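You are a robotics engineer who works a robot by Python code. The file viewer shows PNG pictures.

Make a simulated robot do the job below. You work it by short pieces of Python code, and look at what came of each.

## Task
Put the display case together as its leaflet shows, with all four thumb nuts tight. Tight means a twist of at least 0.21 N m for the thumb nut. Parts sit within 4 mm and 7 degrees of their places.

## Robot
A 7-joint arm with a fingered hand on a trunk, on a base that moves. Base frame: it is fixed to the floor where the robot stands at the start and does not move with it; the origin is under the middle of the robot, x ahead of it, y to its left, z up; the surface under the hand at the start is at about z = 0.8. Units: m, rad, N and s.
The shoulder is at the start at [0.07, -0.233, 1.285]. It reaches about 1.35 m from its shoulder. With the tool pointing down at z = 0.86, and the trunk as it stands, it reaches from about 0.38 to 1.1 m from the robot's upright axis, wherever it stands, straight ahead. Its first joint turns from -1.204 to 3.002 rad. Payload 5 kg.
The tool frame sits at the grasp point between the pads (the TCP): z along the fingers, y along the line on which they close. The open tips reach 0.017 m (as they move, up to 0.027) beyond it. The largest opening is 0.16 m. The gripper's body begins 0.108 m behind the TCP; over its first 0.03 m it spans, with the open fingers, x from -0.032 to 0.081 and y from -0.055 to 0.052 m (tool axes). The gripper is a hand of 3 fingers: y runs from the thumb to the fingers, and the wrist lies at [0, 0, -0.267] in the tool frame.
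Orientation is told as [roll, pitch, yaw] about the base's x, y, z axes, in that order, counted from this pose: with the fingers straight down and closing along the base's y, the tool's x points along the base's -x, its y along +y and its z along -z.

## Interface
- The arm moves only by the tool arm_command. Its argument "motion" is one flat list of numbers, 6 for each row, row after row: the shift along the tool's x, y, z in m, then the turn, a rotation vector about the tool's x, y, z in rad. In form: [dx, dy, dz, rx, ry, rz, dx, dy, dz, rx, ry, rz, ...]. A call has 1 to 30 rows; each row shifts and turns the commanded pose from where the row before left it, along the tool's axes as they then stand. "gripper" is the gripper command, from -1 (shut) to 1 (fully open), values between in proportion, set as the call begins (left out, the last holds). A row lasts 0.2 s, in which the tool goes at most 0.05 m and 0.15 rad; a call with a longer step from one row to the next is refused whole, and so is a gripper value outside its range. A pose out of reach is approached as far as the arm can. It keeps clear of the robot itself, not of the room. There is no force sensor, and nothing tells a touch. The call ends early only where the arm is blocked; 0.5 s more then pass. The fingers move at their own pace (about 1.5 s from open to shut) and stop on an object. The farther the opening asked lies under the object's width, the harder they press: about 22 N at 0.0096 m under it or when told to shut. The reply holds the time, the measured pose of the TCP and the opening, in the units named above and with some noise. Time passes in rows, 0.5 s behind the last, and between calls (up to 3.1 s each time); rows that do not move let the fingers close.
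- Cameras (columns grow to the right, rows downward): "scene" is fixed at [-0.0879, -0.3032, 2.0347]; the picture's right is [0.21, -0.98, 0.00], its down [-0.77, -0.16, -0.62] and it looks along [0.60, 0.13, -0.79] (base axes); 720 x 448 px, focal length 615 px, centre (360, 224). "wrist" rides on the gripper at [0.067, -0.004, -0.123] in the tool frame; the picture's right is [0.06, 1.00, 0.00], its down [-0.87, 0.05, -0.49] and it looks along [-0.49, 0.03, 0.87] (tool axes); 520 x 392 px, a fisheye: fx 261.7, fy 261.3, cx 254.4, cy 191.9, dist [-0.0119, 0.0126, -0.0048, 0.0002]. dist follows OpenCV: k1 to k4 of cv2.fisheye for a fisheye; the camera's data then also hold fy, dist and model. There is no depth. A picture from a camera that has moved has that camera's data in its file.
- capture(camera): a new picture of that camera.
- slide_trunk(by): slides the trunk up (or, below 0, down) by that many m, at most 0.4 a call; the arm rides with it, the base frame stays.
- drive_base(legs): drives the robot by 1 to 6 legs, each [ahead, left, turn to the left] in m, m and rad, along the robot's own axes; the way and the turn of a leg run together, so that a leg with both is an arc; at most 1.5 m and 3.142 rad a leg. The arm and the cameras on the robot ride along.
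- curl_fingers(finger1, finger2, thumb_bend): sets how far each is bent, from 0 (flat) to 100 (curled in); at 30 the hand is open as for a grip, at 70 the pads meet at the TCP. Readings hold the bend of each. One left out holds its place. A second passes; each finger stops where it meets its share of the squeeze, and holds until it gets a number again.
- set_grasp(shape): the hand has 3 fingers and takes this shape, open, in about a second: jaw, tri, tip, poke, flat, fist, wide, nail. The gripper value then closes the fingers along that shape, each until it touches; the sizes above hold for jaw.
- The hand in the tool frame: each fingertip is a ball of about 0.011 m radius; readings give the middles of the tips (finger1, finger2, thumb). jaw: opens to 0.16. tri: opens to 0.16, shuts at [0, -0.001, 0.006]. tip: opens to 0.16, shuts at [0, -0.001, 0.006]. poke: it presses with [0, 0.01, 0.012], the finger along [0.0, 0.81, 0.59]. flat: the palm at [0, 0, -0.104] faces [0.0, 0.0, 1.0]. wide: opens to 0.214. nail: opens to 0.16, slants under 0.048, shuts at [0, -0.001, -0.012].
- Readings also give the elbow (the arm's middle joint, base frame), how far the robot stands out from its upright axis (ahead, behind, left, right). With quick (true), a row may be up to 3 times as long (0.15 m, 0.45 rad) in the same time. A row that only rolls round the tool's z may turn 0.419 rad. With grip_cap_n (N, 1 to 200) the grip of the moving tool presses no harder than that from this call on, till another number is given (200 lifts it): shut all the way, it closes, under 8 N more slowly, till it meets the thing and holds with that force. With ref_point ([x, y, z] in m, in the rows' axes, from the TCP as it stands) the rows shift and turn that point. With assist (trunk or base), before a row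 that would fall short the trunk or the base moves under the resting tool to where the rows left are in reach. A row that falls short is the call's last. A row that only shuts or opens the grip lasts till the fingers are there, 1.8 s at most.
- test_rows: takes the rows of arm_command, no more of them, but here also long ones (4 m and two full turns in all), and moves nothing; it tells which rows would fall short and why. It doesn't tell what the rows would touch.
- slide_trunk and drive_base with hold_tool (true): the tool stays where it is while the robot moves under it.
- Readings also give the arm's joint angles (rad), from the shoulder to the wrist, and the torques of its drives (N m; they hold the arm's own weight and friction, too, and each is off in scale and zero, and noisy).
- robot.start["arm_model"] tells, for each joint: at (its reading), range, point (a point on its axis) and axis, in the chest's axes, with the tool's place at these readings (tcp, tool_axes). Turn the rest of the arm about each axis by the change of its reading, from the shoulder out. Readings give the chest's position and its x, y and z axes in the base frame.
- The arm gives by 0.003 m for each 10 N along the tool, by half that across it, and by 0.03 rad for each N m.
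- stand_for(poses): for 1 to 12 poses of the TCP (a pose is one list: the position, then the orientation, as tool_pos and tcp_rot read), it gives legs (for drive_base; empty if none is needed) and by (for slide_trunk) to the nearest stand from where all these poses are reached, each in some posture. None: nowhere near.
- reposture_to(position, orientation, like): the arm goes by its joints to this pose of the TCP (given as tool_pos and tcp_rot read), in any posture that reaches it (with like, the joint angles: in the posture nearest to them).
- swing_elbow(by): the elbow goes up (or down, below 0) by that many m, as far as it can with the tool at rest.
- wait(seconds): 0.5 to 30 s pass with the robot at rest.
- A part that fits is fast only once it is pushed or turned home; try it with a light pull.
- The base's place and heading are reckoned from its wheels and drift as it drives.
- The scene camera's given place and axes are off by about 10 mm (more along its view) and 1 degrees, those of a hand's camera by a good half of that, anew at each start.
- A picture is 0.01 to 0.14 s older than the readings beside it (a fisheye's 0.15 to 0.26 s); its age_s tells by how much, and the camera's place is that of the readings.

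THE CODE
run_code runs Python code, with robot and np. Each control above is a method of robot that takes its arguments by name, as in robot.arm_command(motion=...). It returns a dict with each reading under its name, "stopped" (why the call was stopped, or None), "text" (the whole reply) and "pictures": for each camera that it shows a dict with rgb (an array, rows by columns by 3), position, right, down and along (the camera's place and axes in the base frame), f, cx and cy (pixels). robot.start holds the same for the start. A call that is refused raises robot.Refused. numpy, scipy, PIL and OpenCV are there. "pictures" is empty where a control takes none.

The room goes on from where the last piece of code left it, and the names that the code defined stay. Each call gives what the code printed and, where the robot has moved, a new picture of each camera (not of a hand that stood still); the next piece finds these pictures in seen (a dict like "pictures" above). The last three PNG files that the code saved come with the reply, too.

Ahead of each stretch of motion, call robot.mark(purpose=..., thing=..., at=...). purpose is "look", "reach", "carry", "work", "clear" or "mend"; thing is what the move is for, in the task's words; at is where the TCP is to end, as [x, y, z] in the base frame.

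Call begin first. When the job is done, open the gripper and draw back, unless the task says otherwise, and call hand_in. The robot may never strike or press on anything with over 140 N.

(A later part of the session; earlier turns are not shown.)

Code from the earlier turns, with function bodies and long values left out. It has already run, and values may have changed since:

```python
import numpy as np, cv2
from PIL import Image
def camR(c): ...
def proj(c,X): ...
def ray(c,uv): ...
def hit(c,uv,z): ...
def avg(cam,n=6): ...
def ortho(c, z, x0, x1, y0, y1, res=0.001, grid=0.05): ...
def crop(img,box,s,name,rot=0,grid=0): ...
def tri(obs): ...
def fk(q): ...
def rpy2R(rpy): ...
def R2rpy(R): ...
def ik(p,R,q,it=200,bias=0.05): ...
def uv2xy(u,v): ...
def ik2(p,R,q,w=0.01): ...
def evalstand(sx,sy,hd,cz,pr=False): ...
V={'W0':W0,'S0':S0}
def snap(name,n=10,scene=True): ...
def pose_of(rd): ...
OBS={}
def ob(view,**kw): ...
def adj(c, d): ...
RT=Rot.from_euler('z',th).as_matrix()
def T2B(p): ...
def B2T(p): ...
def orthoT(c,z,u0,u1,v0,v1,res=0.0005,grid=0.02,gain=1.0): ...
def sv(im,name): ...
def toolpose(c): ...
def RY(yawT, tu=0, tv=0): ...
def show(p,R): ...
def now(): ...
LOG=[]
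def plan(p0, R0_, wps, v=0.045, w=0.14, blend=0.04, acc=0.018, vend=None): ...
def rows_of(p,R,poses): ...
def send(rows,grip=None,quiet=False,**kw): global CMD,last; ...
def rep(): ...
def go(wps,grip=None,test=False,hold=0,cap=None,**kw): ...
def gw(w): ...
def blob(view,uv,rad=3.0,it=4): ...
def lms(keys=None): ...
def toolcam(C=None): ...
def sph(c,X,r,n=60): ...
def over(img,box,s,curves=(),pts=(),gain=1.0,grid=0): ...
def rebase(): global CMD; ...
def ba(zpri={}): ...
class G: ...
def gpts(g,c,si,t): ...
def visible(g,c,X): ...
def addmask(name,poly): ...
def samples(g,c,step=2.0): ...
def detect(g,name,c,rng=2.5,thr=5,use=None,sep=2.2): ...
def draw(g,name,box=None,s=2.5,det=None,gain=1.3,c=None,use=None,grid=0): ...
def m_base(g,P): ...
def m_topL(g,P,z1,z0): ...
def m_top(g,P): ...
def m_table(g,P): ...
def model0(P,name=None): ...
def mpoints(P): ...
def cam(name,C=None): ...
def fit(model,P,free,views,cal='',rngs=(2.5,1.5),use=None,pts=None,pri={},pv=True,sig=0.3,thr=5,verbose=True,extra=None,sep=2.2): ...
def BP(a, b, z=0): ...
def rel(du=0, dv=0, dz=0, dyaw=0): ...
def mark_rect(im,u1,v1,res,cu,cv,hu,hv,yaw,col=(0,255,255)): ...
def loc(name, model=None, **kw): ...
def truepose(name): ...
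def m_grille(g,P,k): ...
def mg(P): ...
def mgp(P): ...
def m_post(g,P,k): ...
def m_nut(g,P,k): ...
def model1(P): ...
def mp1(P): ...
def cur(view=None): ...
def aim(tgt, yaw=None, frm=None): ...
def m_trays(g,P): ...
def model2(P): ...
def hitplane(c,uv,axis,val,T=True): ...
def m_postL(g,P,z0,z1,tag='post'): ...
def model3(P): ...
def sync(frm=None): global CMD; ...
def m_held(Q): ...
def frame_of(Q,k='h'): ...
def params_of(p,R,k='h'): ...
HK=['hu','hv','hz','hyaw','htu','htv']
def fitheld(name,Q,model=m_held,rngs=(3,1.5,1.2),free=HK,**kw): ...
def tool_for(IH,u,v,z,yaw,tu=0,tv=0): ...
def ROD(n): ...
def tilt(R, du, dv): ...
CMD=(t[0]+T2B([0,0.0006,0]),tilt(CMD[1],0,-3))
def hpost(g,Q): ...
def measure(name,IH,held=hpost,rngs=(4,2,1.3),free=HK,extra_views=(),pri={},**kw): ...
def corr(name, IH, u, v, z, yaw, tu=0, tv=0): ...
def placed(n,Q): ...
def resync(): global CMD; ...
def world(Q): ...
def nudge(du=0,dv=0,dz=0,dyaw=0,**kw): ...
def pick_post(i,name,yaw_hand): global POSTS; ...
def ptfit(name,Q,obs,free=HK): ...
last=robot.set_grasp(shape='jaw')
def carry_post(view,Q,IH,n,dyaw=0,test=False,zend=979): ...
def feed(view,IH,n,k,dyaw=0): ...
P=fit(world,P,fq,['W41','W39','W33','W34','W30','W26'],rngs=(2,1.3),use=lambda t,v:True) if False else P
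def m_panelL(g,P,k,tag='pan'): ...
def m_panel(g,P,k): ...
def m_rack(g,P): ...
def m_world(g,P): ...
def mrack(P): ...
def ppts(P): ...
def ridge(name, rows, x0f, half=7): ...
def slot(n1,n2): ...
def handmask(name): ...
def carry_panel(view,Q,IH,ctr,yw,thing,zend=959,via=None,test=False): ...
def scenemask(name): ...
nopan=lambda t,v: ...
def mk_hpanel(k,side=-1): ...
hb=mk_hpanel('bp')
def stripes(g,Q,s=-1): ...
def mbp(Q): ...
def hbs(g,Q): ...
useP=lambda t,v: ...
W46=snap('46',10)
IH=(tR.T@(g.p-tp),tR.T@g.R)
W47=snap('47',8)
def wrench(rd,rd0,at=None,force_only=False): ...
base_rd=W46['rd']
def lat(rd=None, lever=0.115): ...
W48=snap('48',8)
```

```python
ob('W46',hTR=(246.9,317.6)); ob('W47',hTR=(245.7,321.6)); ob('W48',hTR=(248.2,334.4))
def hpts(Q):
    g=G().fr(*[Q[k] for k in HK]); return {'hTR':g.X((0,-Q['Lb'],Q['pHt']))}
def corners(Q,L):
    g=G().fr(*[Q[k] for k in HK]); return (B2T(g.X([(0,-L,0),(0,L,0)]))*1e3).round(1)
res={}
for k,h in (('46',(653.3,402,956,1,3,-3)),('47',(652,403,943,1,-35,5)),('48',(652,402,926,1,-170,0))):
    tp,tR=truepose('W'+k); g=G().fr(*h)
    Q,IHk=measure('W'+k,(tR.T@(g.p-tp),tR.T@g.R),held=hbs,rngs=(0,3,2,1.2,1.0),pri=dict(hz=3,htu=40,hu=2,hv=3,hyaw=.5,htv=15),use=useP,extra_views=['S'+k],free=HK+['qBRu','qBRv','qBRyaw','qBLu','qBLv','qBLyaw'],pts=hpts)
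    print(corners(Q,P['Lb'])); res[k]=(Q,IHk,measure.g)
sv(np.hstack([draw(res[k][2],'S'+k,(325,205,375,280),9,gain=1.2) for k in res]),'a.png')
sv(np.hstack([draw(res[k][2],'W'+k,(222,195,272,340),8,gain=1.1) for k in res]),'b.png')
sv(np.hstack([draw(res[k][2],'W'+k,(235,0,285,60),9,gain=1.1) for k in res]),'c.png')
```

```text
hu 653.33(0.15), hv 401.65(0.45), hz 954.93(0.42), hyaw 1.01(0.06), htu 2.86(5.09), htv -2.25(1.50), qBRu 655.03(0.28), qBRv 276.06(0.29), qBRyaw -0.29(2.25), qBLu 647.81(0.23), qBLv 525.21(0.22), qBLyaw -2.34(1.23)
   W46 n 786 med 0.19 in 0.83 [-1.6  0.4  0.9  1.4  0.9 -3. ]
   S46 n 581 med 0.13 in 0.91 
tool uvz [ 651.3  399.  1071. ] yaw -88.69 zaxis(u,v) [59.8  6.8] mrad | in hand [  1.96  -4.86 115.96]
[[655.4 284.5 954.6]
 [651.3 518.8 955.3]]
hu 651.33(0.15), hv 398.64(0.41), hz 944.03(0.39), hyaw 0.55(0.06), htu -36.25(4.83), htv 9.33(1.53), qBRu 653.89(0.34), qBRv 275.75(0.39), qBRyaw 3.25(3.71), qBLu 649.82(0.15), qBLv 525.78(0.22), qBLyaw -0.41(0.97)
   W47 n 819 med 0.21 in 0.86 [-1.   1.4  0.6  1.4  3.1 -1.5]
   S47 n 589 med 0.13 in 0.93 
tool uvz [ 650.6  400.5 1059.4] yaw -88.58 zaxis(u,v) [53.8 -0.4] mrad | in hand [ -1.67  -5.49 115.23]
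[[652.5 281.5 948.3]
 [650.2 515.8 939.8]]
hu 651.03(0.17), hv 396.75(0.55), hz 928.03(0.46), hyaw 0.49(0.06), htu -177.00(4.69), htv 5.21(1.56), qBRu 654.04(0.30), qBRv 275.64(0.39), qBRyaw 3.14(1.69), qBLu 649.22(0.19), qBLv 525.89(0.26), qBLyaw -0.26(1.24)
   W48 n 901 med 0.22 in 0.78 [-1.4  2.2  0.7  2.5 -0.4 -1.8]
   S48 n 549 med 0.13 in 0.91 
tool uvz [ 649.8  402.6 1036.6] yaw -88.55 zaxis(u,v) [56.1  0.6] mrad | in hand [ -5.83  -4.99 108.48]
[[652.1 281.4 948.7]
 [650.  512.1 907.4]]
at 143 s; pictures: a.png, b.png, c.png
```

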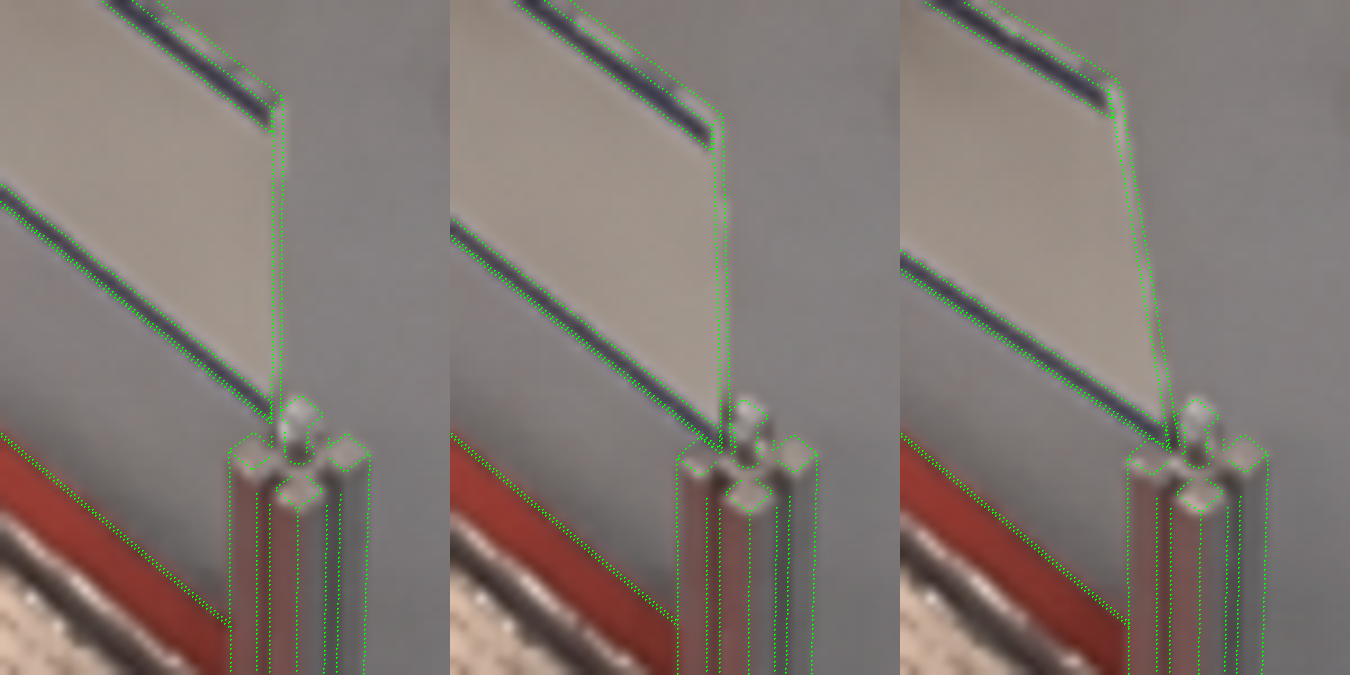

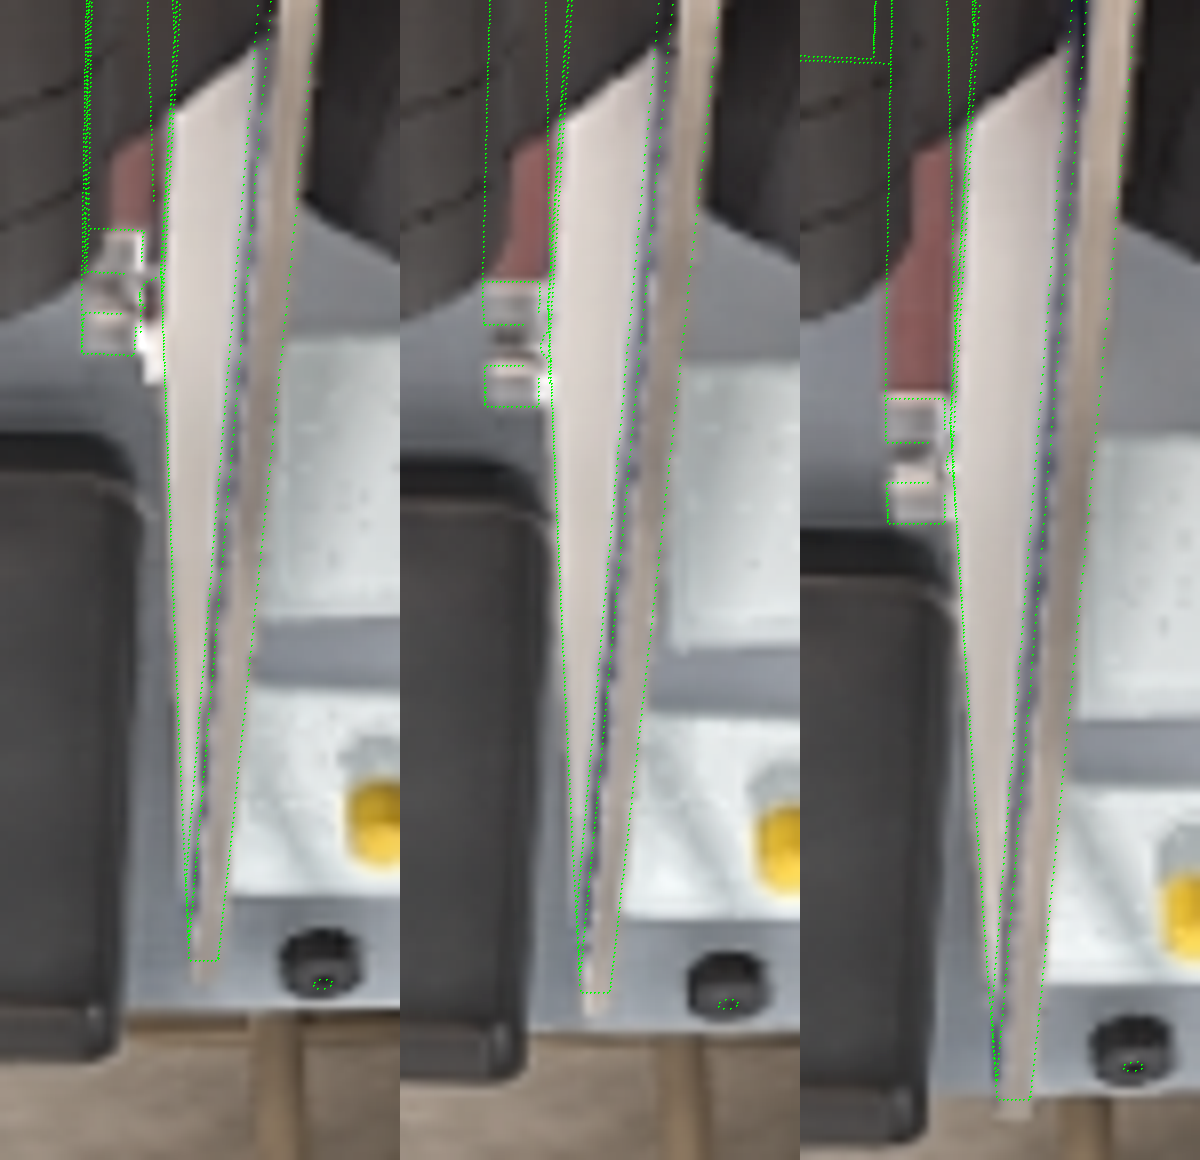

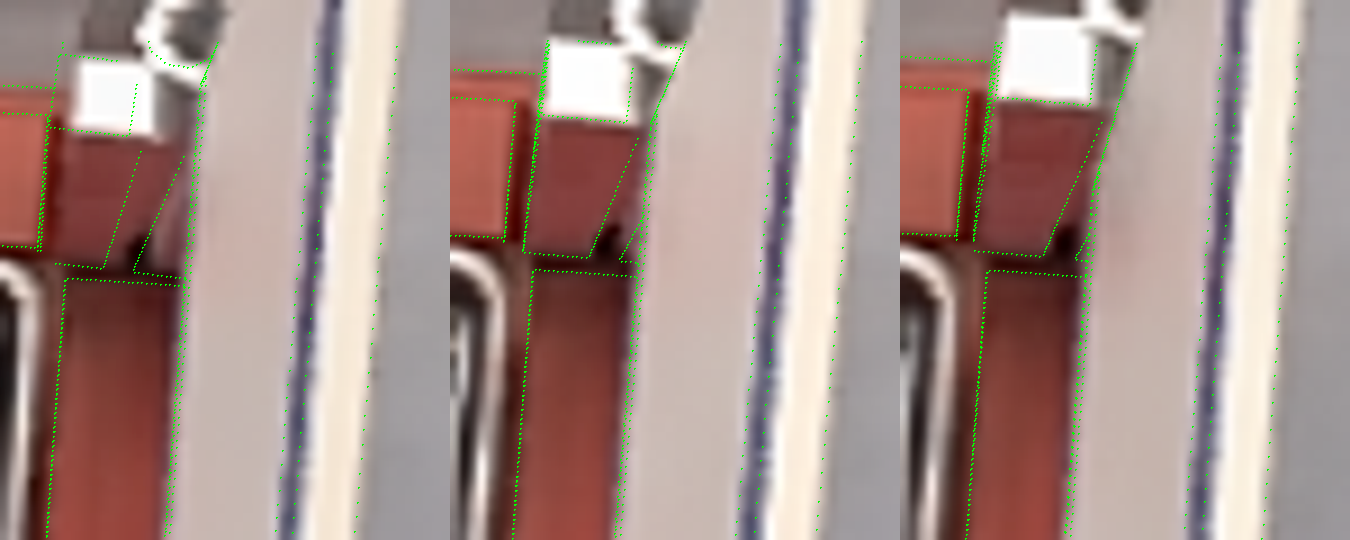

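```python
useP=lambda t,v:not t.startswith('pan') and not (v[0]=='S' and t in('ohV','ohE','ohB','ohT','ohW')) and not (v[0]=='W' and t in('ohW','ostripe','ohV'))
def strong(view,keys,w=1/0.25):
    def ex(Q,C):
        mp=hpts(Q); c=cam(view,C); return np.concatenate([(proj(c,mp[k])-OBS[k][view])*w for k in keys])
    return ex
for k in ('46','47','48'):
    Q,IHk=measure('W'+k,res[k][1],held=hbs,rngs=(1.5,1.0),pri=dict(hz=3,htu=40,hu=2,hv=3,hyaw=.5,htv=15),use=useP,extra_views=['S'+k],extra=strong('W'+k,['hTR']))
    print(corners(Q,P['Lb'])); res[k]=(Q,IHk,measure.g)
for l in LOG[-4:]: print(l['rd']['t'],show(*l['cmd']))
```

```text
hu 653.65(0.18), hv 396.37(0.59), hz 954.48(0.50), hyaw 1.06(0.07), htu 2.51(5.88), htv -2.24(1.54)
   W46 n 760 med 0.18 in 0.84 [-1.4  0.4  0.9  1.5  0.7 -3.1]
   S46 n 580 med 0.13 in 0.93 
tool uvz [ 651.4  399.  1070.9] yaw -88.70 zaxis(u,v) [59.7  6.9] mrad | in hand [ -3.32  -4.77 116.37]
[[655.8 279.2 954.2]
 [651.5 513.5 954.8]]
hu 651.62(0.18), hv 392.94(0.69), hz 943.55(0.48), hyaw 0.58(0.08), htu -33.83(6.95), htv 9.55(1.55)
   W47 n 785 med 0.20 in 0.89 [-0.8  1.5  0.7  1.8  2.6 -1.5]
   S47 n 574 med 0.13 in 0.93 
tool uvz [ 650.7  400.4 1059.4] yaw -88.59 zaxis(u,v) [53.3 -0. ] mrad | in hand [ -7.29  -5.42 115.74]
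[[652.8 275.8 947.5]
 [650.4 510.1 939.6]]
hu 651.44(0.17), hv 392.29(0.63), hz 928.01(0.39), hyaw 0.53(0.07), htu -176.38(5.75), htv 6.97(1.54)
   W48 n 893 med 0.21 in 0.78 [-0.8  2.4  0.5  2.4 -1.4 -2.2]
   S48 n 538 med 0.13 in 0.91 
tool uvz [ 650.1  402.6 1036.9] yaw -88.55 zaxis(u,v) [55.1  0.5] mrad | in hand [-10.23  -4.96 108.75]
[[652.6 276.9 948.6]
 [650.3 507.7 907.5]]
139.3 uvz [ 650.5  402.5 1094.4] yaw -88.58 zaxis(u,v) [17.3  0.2] mrad
140.6 uvz [ 652.4  401.  1071.9] yaw -88.56 zaxis(u,v) [58.3  1.2] mrad
141.9 uvz [ 651.6  399.7 1058.8] yaw -88.48 zaxis(u,v) [54.9 -3.7] mrad
143.1 uvz [ 651.9  402.2 1033.8] yaw -88.48 zaxis(u,v) [54.9 -3.7] mrad
at 143 s; pictures: none, as the robot has not moved
```

```python
def from_corner(cu,cv,cz,yaw,tu,tv,L):
    g=G().fr(cu,cv,cz,yaw,tu,tv); return B2T(g.X((0,L,0)))*1e3
c0=from_corner(652.6,281.0,950.7,0.55,-177,6,117.2); print(c0)
tp,tR=truepose('W48'); g=G().fr(*c0,0.55,-177,6); IH=(tR.T@(g.p-tp),tR.T@g.R); print(IH[0]*1e3)
print(proj(cam('W48'),g.X((0,-117.2,121))),OBS['hTR']['W48'])
REF=(LOG[-3]['cmd'],truepose('W46'))
def corr2(REF,IH,u,v,z,yaw,tu=0,tv=0):
    (cp,cR),(tp,tR)=REF; q,R=tool_for(IH,u,v,z,yaw,tu,tv)
    return B2T(cp+T2B(q)-tp),R@tR.T@cR
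wp=[corr2(REF,IH,*from_corner(653,281.6,952,0.7,-120,3,117.2),0.7,-120,3),corr2(REF,IH,*from_corner(653.6,282.5,953.5,0.9,-60,0,117.2),0.9,-60,0),corr2(REF,IH,652.2,400.9,956,1.08)]
for w_ in wp: print(show(T2B(w_[0]),w_[1]))
go(wp,test=True,v=0.008)
```

```text
[651.41293039 396.36419455 930.07153708]
[ -6.1607462  -4.7705595 106.6936112]
[248.56190113 334.19796161] [248.2 334.4]
uvz [ 651.   400.1 1045.9] yaw -88.25 zaxis(u,v) [56.3 51.9] mrad
uvz [ 651.   395.2 1054.2] yaw -88.02 zaxis(u,v) [ 58.7 111.8] mrad
uvz [ 651.5  390.2 1063.1] yaw -87.83 zaxis(u,v) [ 58.1 171.2] mrad
5 every row is in reach
fingertips at the last pose, as now bent (base frame): [[0.776, -0.026, 1.06], [0.76, -0.05, 1.055], [0.752, -0.029, 1.058]]
at 143 s; pictures: scene, wrist
```

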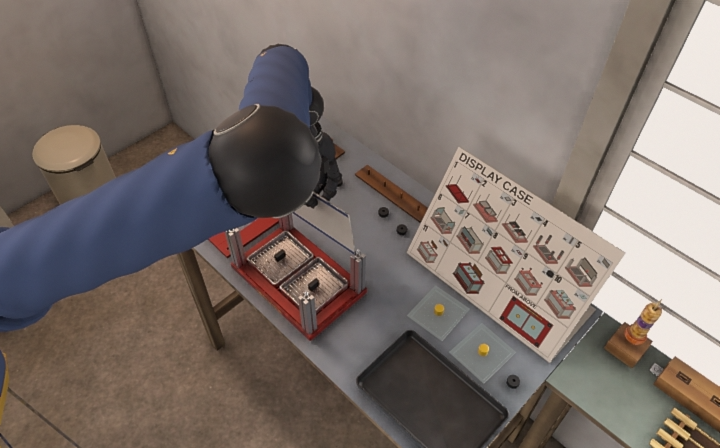

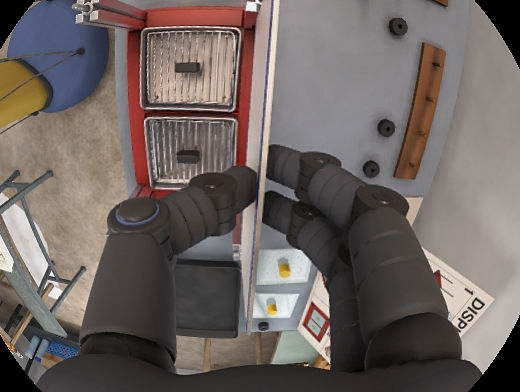

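```python
import inspect
for w in wp:
    print(np.round(np.array(w[0])*1000,1), np.round(w[1],3) if not np.isscalar(w[1]) else w[1])
print(IH)
```

```text
[ 651.   400.1 1045.9] [[ 0.526  0.847  0.076]
 [ 0.849 -0.528  0.012]
 [ 0.05   0.058 -0.997]]
[ 651.   395.2 1054.2] [[ 0.52   0.847  0.111]
 [ 0.847 -0.528  0.061]
 [ 0.11   0.062 -0.992]]
[ 651.5  390.2 1063.1] [[ 0.512  0.847  0.143]
 [ 0.842 -0.528  0.111]
 [ 0.169  0.064 -0.984]]
(array([-0.00616075, -0.00477056,  0.10669361]), array([[-0.01639005,  0.98443089,  0.17500625],
       [ 0.99789489,  0.00512122,  0.06464949],
       [ 0.06274671,  0.17569745, -0.98244249]]))
at 143 s; pictures: none, as the robot has not moved
```

```python
robot.mark(purpose='mend',thing='back panel',at=list(T2B(wp[-1][0])))
go(wp,v=0.008,hold=2)
snap('49'); print(lat(), last['opening'] if 'opening' in last else [k for k in last])
```

```text
t 144.5 cmd  uvz [ 651.5  390.2 1063.1] yaw -87.83 zaxis(u,v) [ 58.1 171.2] mrad
   meas uvz [ 652.6  391.  1063.2] yaw -88.02 zaxis(u,v) [ 59.1 171. ] mrad w 0.0 bend [70.0, 70.0, 71.0]
   q [0.497, 2.201, -0.829, 1.981, -0.935, 0.428, 2.656] tau [2.57, 60.13, 16.8, -8.24, 0.8, 0.03, 0.21]
[-0.7 -1.7] ['stopped', 'text', 't', 'tool_pos', 'tcp_rot', 'gripper_width', 'shape', 'bend', 'fingertips', 'joint angles', 'joint torques', 'elbow', "joints allow a turn about the tool's z of", 'trunk travel left (down, up)', 'robot x, y, heading', 'stands out', 'chest position', 'chest axes', 'pictures']
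at 145 s; pictures: scene, wrist
```

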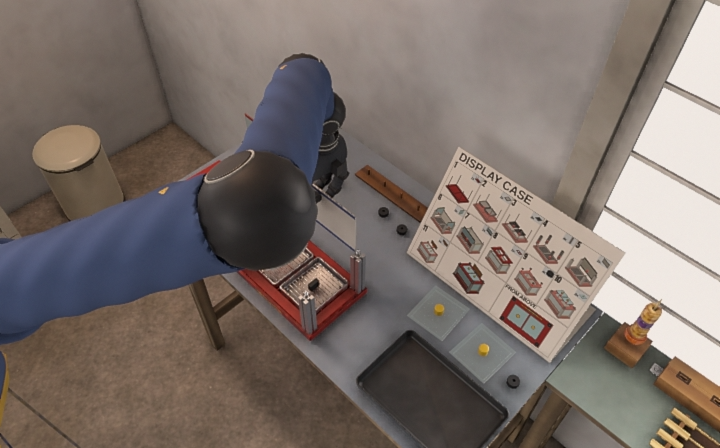

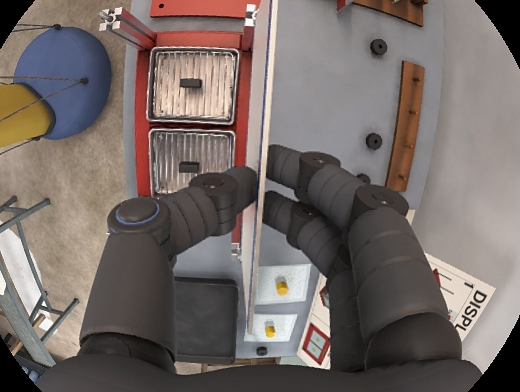

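```python
print({k:OBS[k] for k in OBS if k.startswith('h')})
tp,tR=truepose('W49'); Q0=dict(P); Q0.update(params_of(tp+tR@IH[0],tR@IH[1])); print({k:round(Q0[k],1) for k in HK})
def mdl(Q,held):
    g=G(); m_world(g,Q); g.fr(*[Q[k] for k in HK]); held(g,Q); return g.done()
g=mdl(Q0,hb)
a=draw(g,'W49',(200,0,320,392),3.5); b=over(cam('W49')['rgb'],(200,0,320,392),3.5,gain=1.3,grid=20)
Image.fromarray(np.hstack([a,b])).save('a.png')
a=draw(g,'S49',(280,160,400,320),6); b=over(cam('S49')['rgb'],(280,160,400,320),6,gain=1.3,grid=20)
Image.fromarray(np.hstack([a,b])).save('b.png')
```

```text
{'hFL': {'S0': array([171.08941279, 193.59513751]), 'W1': array([305.46299594, 143.8713037 ]), 'W0': array([512.8, 232.3]), 'W2': array([358.54116589, 293.03817772]), 'W6': array([271. , 363.5])}, 'hBL': {'S0': array([217.41158693, 165.53877236]), 'W1': array([234.34155831, 183.95618408]), 'W0': array([483.8, 262.3]), 'W2': array([291.3310216 , 294.51725904]), 'W3': array([295.78146821, 355.43308777]), 'W6': array([191.5, 358. ])}, 'hBR': {'S0': array([274.89422186, 215.80144313]), 'W1': array([151.86371531,  73.34966217]), 'W0': array([468. , 230.6]), 'W2': array([319.77151332, 185.24139911]), 'W3': array([345.61515378, 246.14137479]), 'W4': array([370.57477598, 278.83741965])}, 'hFR': {'S0': array([227.64826573, 248.01764208]), 'W1': array([225.9259968 ,  19.90698051]), 'W0': array([501.5, 194.2]), 'W4': array([478.06067264, 268.98063164])}, 'hTR': {'W46': array([246.9, 317.6]), 'W47': array([245.7, 321.6]), 'W48': array([248.2, 334.4])}}
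{'hu': np.float64(653.4), 'hv': np.float64(401.7), 'hz': np.float64(956.9), 'hyaw': np.float64(1.0), 'htu': np.float64(-6.5), 'htv': np.float64(3.8)}
at 145 s; pictures: a.png, b.png
```

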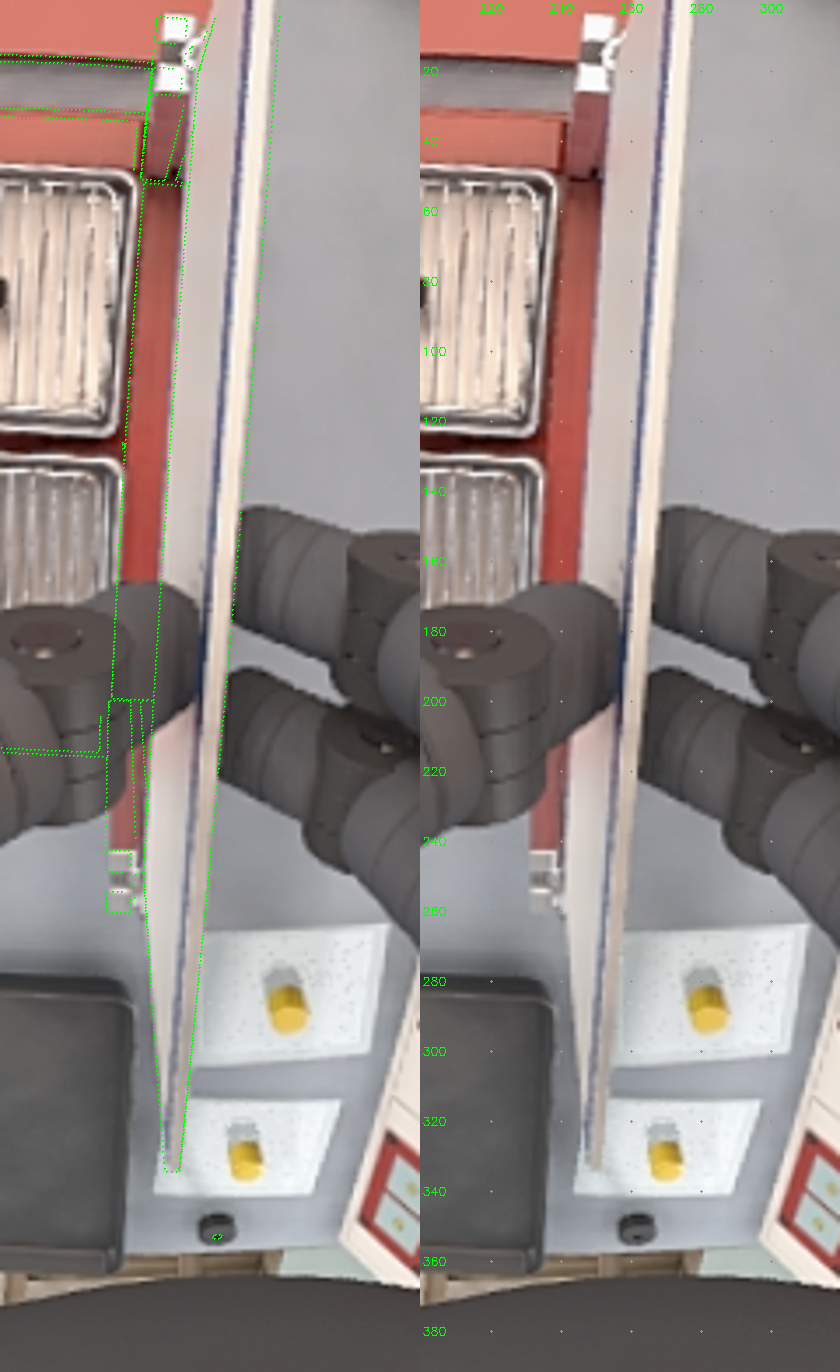

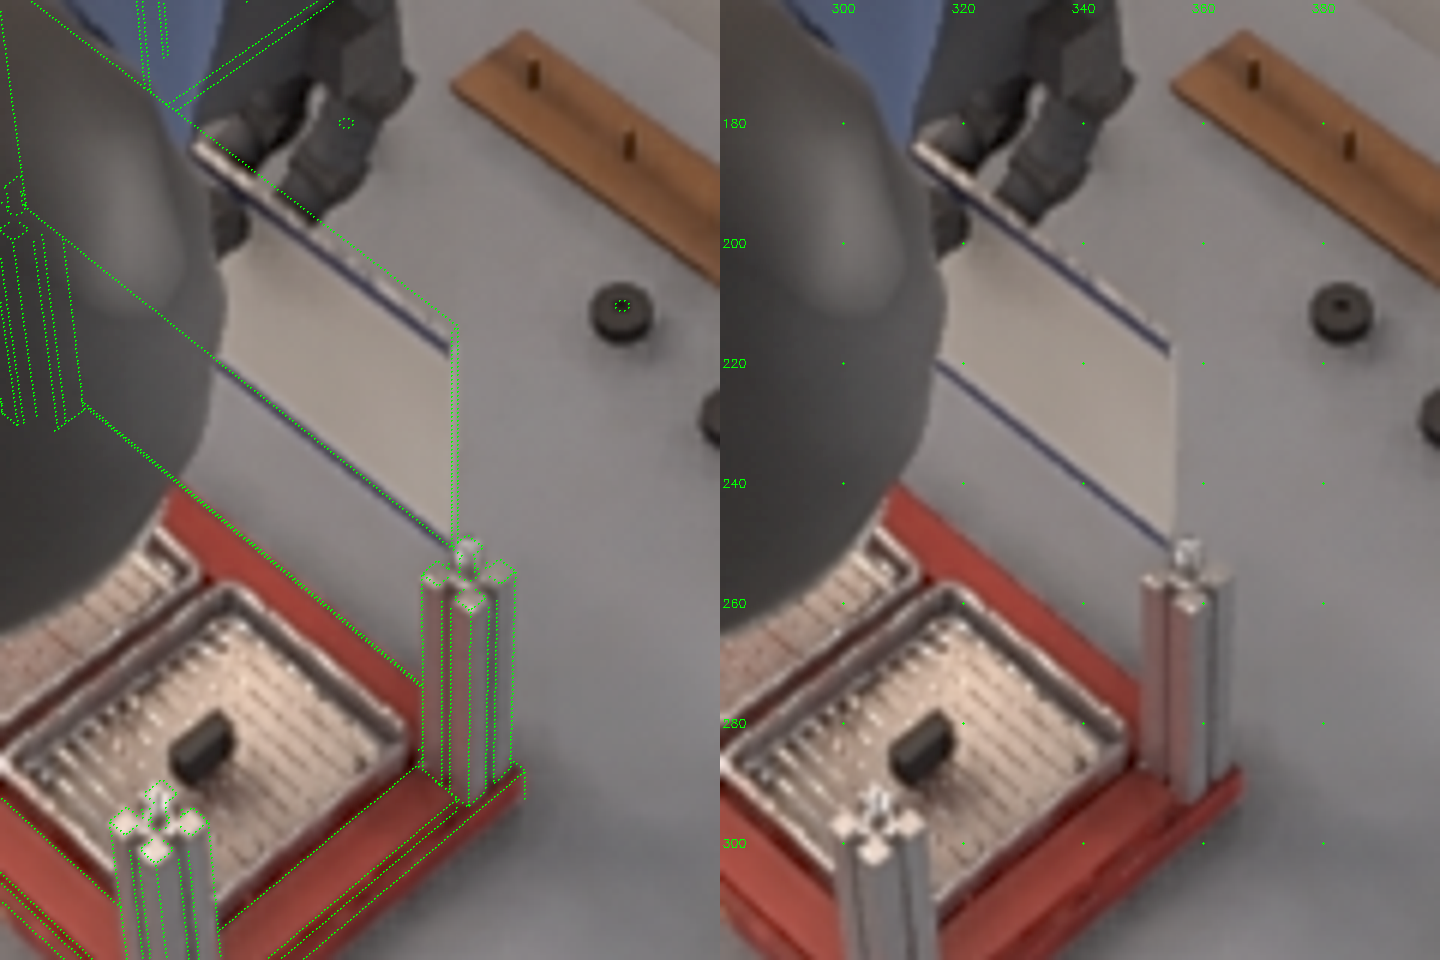

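```python
a=over(V['W48']['rgb'],(232,310,268,345),12,gain=1.3,grid=5); b=over(V['W49']['rgb'],(232,310,268,345),12,gain=1.3,grid=5)
Image.fromarray(np.hstack([a,b])).save('a.png')
scenemask('S49')
ob('W49',hTR=(248.2,334.4))
Q,IH2=measure('W49',IH,held=hbs,extra_views=['S49'],use=useP,pts=hpts,extra=strong('W49',['hTR']),pri={'hz':0.5,'htu':6},rngs=(2.5,1.5))
print(corners(Q,P['Lb']), P['Lb'], slot('BL','BR'))
g=measure.g
a=draw(g,'W49',(200,0,320,392),3.5,det=fit.D['W49'])
b=draw(g,'S49',(280,160,400,320),6,det=fit.D['S49'])
Image.fromarray(a).save('b.png'); Image.fromarray(b).save('c.png')
```

```text
hu 651.41(0.19), hv 400.44(0.55), hz 956.68(0.43), hyaw 1.29(0.07), htu -4.82(4.56), htv 1.42(1.68)
   W49 n 716 med 0.23 in 0.78 [-2.2  1.4  0.5  2.1  2.6 -0.9]
   S49 n 451 med 0.18 in 0.73 
tool uvz [ 650.3  388.4 1062.9] yaw -87.96 zaxis(u,v) [ 57.5 172.7] mrad | in hand [ -6.3   -5.3  106.58]
[[654.  283.3 957.2]
 [648.8 517.6 956.1]] 117.2 (array([652.11144834, 400.79374905]), np.float64(1.052704875092332), np.float64(249.7124392665534))
at 145 s; pictures: a.png, b.png, c.png
```

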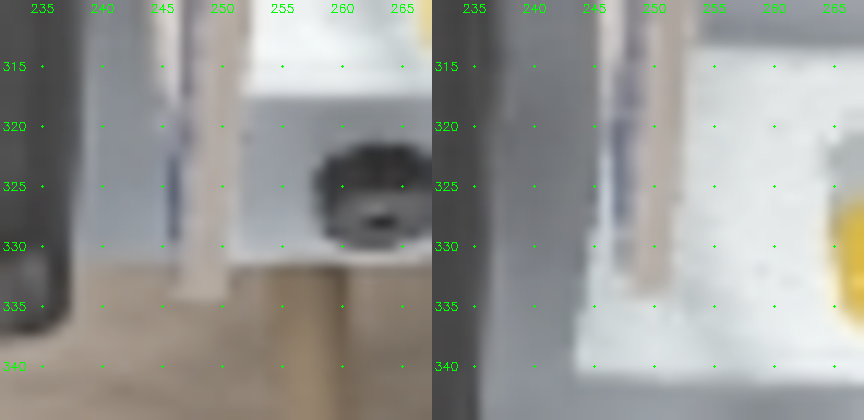

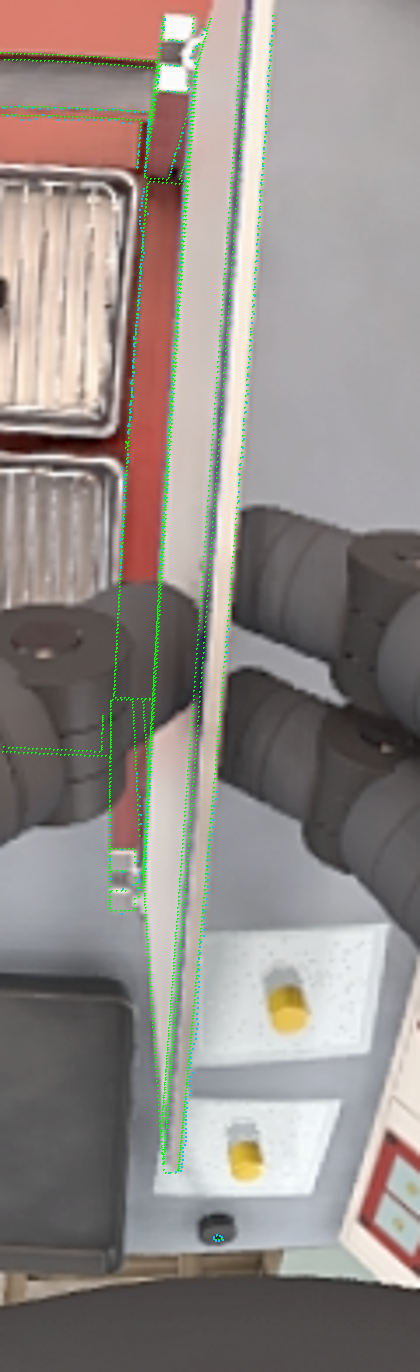

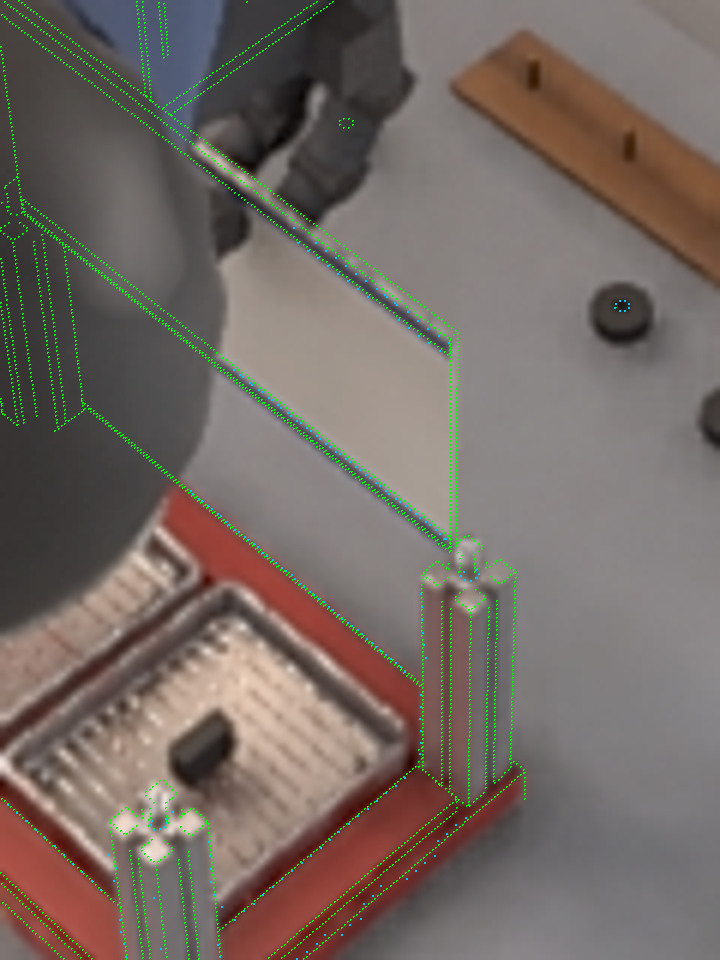

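```python
ob('W49',hTR=(249.5,334.3))
Q,IH2=measure('W49',IH,held=hbs,extra_views=['S49'],use=useP,pts=hpts,extra=strong('W49',['hTR']),pri={'hz':0.5,'htu':6},rngs=(1.5,))
IH=IH2; REF=(CMD,truepose('W49'))
a=corr2(REF,IH,652.1,400.9,953.5,1.08,Q['htu']*0.5,Q['htv']); b=corr2(REF,IH,652.1,400.9,942,1.08,Q['htu']*0.5,Q['htv'])
print(a[0]*1e3,b[0]*1e3)
robot.mark(purpose='carry',thing='back panel',at=list(T2B(b[0]-np.array([0,0,0.113]))))
rd0=last
go([a,b],v=0.005,hold=2)
snap('50'); print(lat(),wrench(last,rd0))
a=over(V['W49']['rgb'],(232,310,268,345),12,gain=1.3,grid=5); b=over(V['W50']['rgb'],(232,310,268,345),12,gain=1.3,grid=5)
Image.fromarray(np.hstack([a,b])).save('a.png')
Image.fromarray(np.hstack([over(V['S49']['rgb'],(300,170,380,290),7,gain=1.3),over(V['S50']['rgb'],(300,170,380,290),7,gain=1.3)])).save('b.png')
```

```text
hu 651.48(0.18), hv 399.87(0.61), hz 956.30(0.45), hyaw 1.45(0.08), htu -2.54(4.98), htv 4.98(1.79)
   W49 n 716 med 0.22 in 0.80 [-2.2  1.4  0.5  2.1  2.6 -0.9]
   S49 n 453 med 0.19 in 0.71 
tool uvz [ 650.3  388.4 1063. ] yaw -87.96 zaxis(u,v) [ 57.6 172.6] mrad | in hand [ -6.93  -5.27 106.93]
[ 652.00625746  391.15222905 1060.31133032] [ 652.00625746  391.15222905 1048.81133032]
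t 145.6 cmd  uvz [ 652.   391.2 1048.8] yaw -88.20 zaxis(u,v) [ 59.3 172.1] mrad
   meas uvz [ 651.6  392.9 1048.8] yaw -88.54 zaxis(u,v) [ 63.5 173.4] mrad w 0.0 bend [70.0, 70.0, 71.0]
   q [0.496, 2.19, -0.85, 1.99, -0.909, 0.403, 2.674] tau [3.66, 60.14, 16.69, -7.98, 1.07, 0.17, 0.11]
[-0.7 -2.4] ([array([ 1.91,  1.58, -0.18]), array([-0.89,  0.6 , -0.06])], array([-0.4,  0.3,  0. ,  0. ,  0.1,  0. ,  0. ]))
at 146 s; pictures: scene, wrist, a.png, b.png
```

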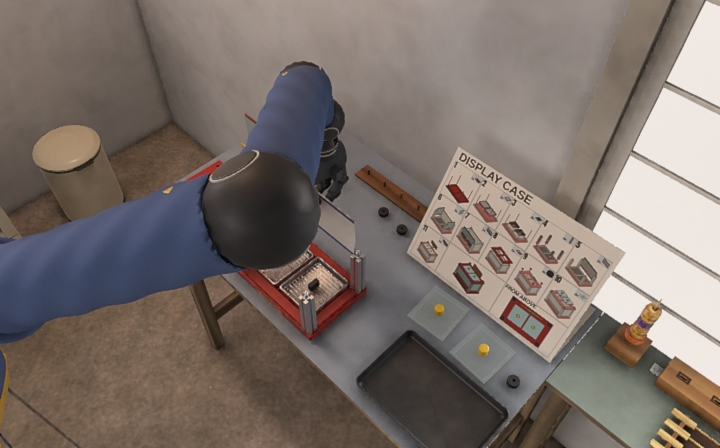

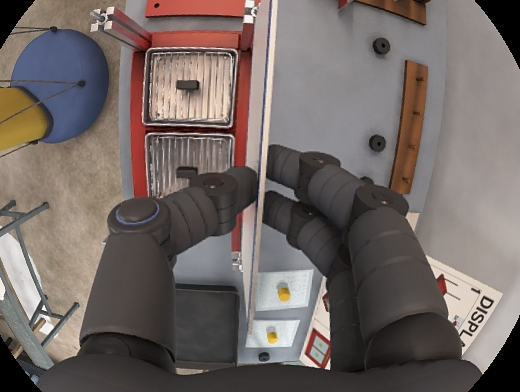

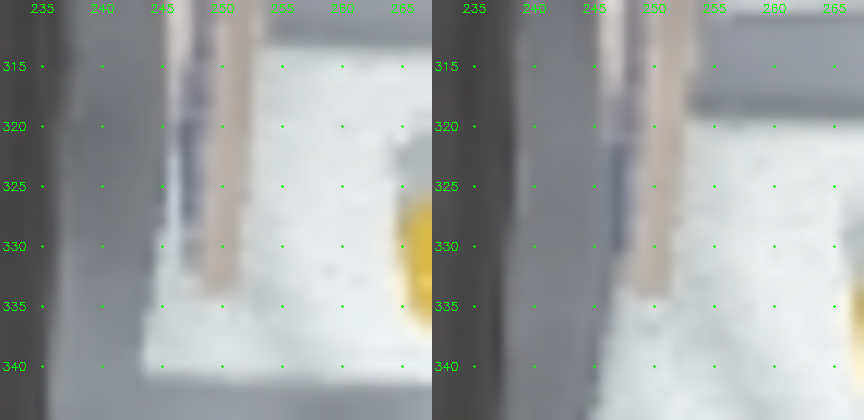

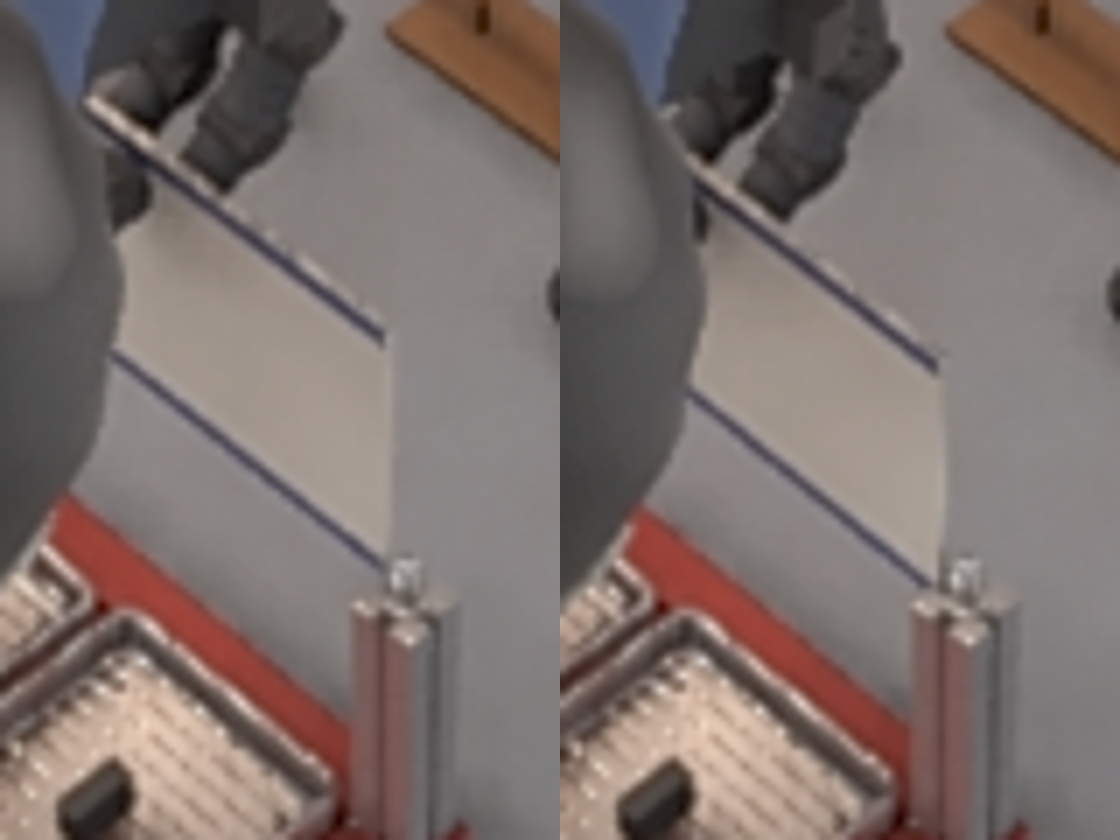

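```python
scenemask('S50'); ob('W50',hTR=(249.5,334.3))
Q,IH2=measure('W50',IH,held=hbs,extra_views=['S50'],use=useP,pts=hpts,extra=strong('W50',['hTR']),pri={'hz':0.5,'htu':6},rngs=(2.5,1.5))
print(corners(Q,P['Lb']))
```

```text
hu 652.05(0.17), hv 403.63(0.51), hz 942.37(0.41), hyaw 1.08(0.07), htu 0.31(4.56), htv 0.08(1.56)
   W50 n 750 med 0.21 in 0.82 [-0.8  1.3  1.2  0.2  0.4 -0.4]
   S50 n 451 med 0.18 in 0.73 
tool uvz [ 650.6  391.2 1048.5] yaw -88.45 zaxis(u,v) [ 62.3 174.3] mrad | in hand [ -6.16  -5.32 106.53]
[[654.3 286.5 942.3]
 [649.8 520.8 942.4]]
at 146 s; pictures: none, as the robot has not moved
```

```python
IH=IH2; REF=(CMD,truepose('W50'))
a=corr2(REF,IH,652.1,402.4,932,1.08,0,0); b=corr2(REF,IH,652.1,402.0,836,1.08,0,0)
print(a[0]*1e3,b[0]*1e3)
go([a,b],test=True,v=0.02)
robot.mark(purpose='carry',thing='back panel',at=list(T2B(b[0]-np.array([0,0,0.007]))))
go([a,b],v=[0.008,0.018],hold=2)
snap('51'); print(lat(),wrench(last,rd0))
a=over(V['W50']['rgb'],(232,310,268,345),12,gain=1.3,grid=5); b=over(V['W51']['rgb'],(232,310,268,345),12,gain=1.3,grid=5)
Image.fromarray(np.hstack([a,b])).save('a.png')
```

```text
[ 652.04792564  389.95590355 1038.44141509] [652.04792564 389.55590355 942.44141509]
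7 every row is in reach
fingertips at the last pose, as now bent (base frame): [[0.777, -0.027, 0.939], [0.76, -0.051, 0.934], [0.753, -0.029, 0.938]]
t 147.8 cmd  uvz [652.  389.6 942.4] yaw -88.19 zaxis(u,v) [ 59.3 171.8] mrad
   meas uvz [650.7 389.9 943. ] yaw -88.54 zaxis(u,v) [ 63.5 175.4] mrad w 0.0 bend [70.0, 70.0, 71.0]
   q [0.501, 2.082, -0.991, 1.986, -0.817, 0.26, 2.658] tau [4.8, 62.55, 16.72, -5.91, 1.07, 0.05, 0.12]
[-0.9 -2.2] ([array([ 9.86,  3.65, -3.65]), array([-1.63,  2.93,  0.31])], array([-0.8,  0.3,  0.2,  0. ,  0.1,  0. ,  0. ]))
at 148 s; pictures: scene, wrist, a.png
```

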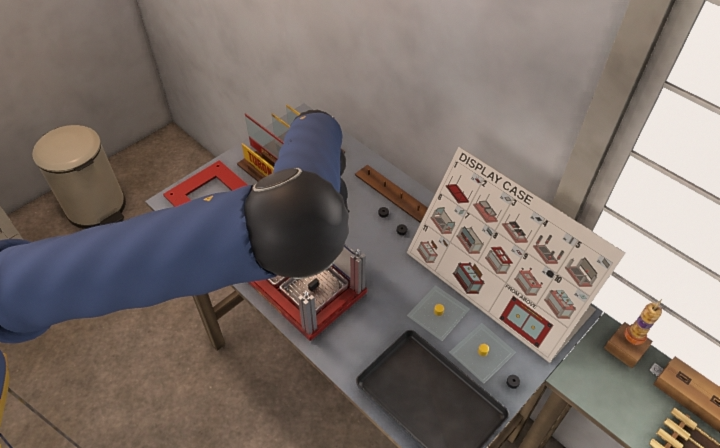

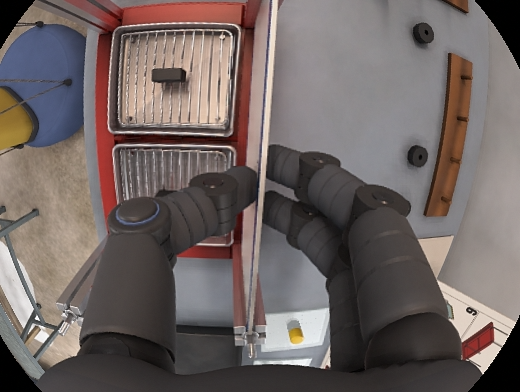

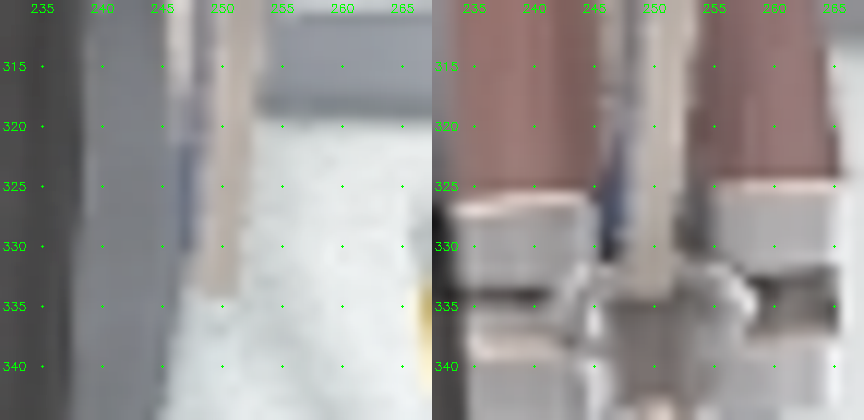

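```python
rd1=last
go([rel(0,0,-8)],v=0.005,hold=2)
snap('52'); print(lat(),wrench(last,rd1))
a=over(V['W51']['rgb'],(225,305,275,360),10,gain=1.3,grid=5); b=over(V['W52']['rgb'],(225,305,275,360),10,gain=1.3,grid=5)
Image.fromarray(np.hstack([a,b])).save('a.png')
ob('W52',hTR=(249.5,334.3))
Q,IH2=measure('W52',IH,held=hb,use=useP,pri={'hz':1.5,'htu':6,'hv':1.5},rngs=(2.5,1.5))
Image.fromarray(draw(measure.g,'W52',None,2.5,det=fit.D['W52'])).save('b.png')
```

```text
t 148.6 cmd  uvz [652.  389.6 934.4] yaw -88.19 zaxis(u,v) [ 59.3 171.8] mrad
   meas uvz [652.9 389.6 935.4] yaw -88.43 zaxis(u,v) [ 64.2 173.6] mrad w 0.0 bend [70.0, 70.0, 71.0]
   q [0.499, 2.073, -1.0, 1.983, -0.81, 0.253, 2.655] tau [2.46, 58.98, 14.85, -5.49, 0.54, 0.11, 0.06]
[-0.3 -1.2] ([array([-2.91, -2.17,  5.89]), array([ 0.96, -1.04, -0.18])], array([ 0.1, -0.1, -0. , -0. , -0. , -0. , -0. ]))
hu 654.80(0.18), hv 401.53(1.17), hz 830.20(0.95), hyaw 0.83(0.08), htu 0.83(5.48), htv 1.57(1.73)
   W52 n 1006 med 0.37 in 0.56 [ 0.3 -0.7 -0.5 -3.  -0.9  2.5]
tool uvz [653.3 389.7 936.3] yaw -88.67 zaxis(u,v) [ 65.2 172.3] mrad | in hand [ -6.55  -5.57 106.46]
at 149 s; pictures: scene, wrist, a.png, b.png
```

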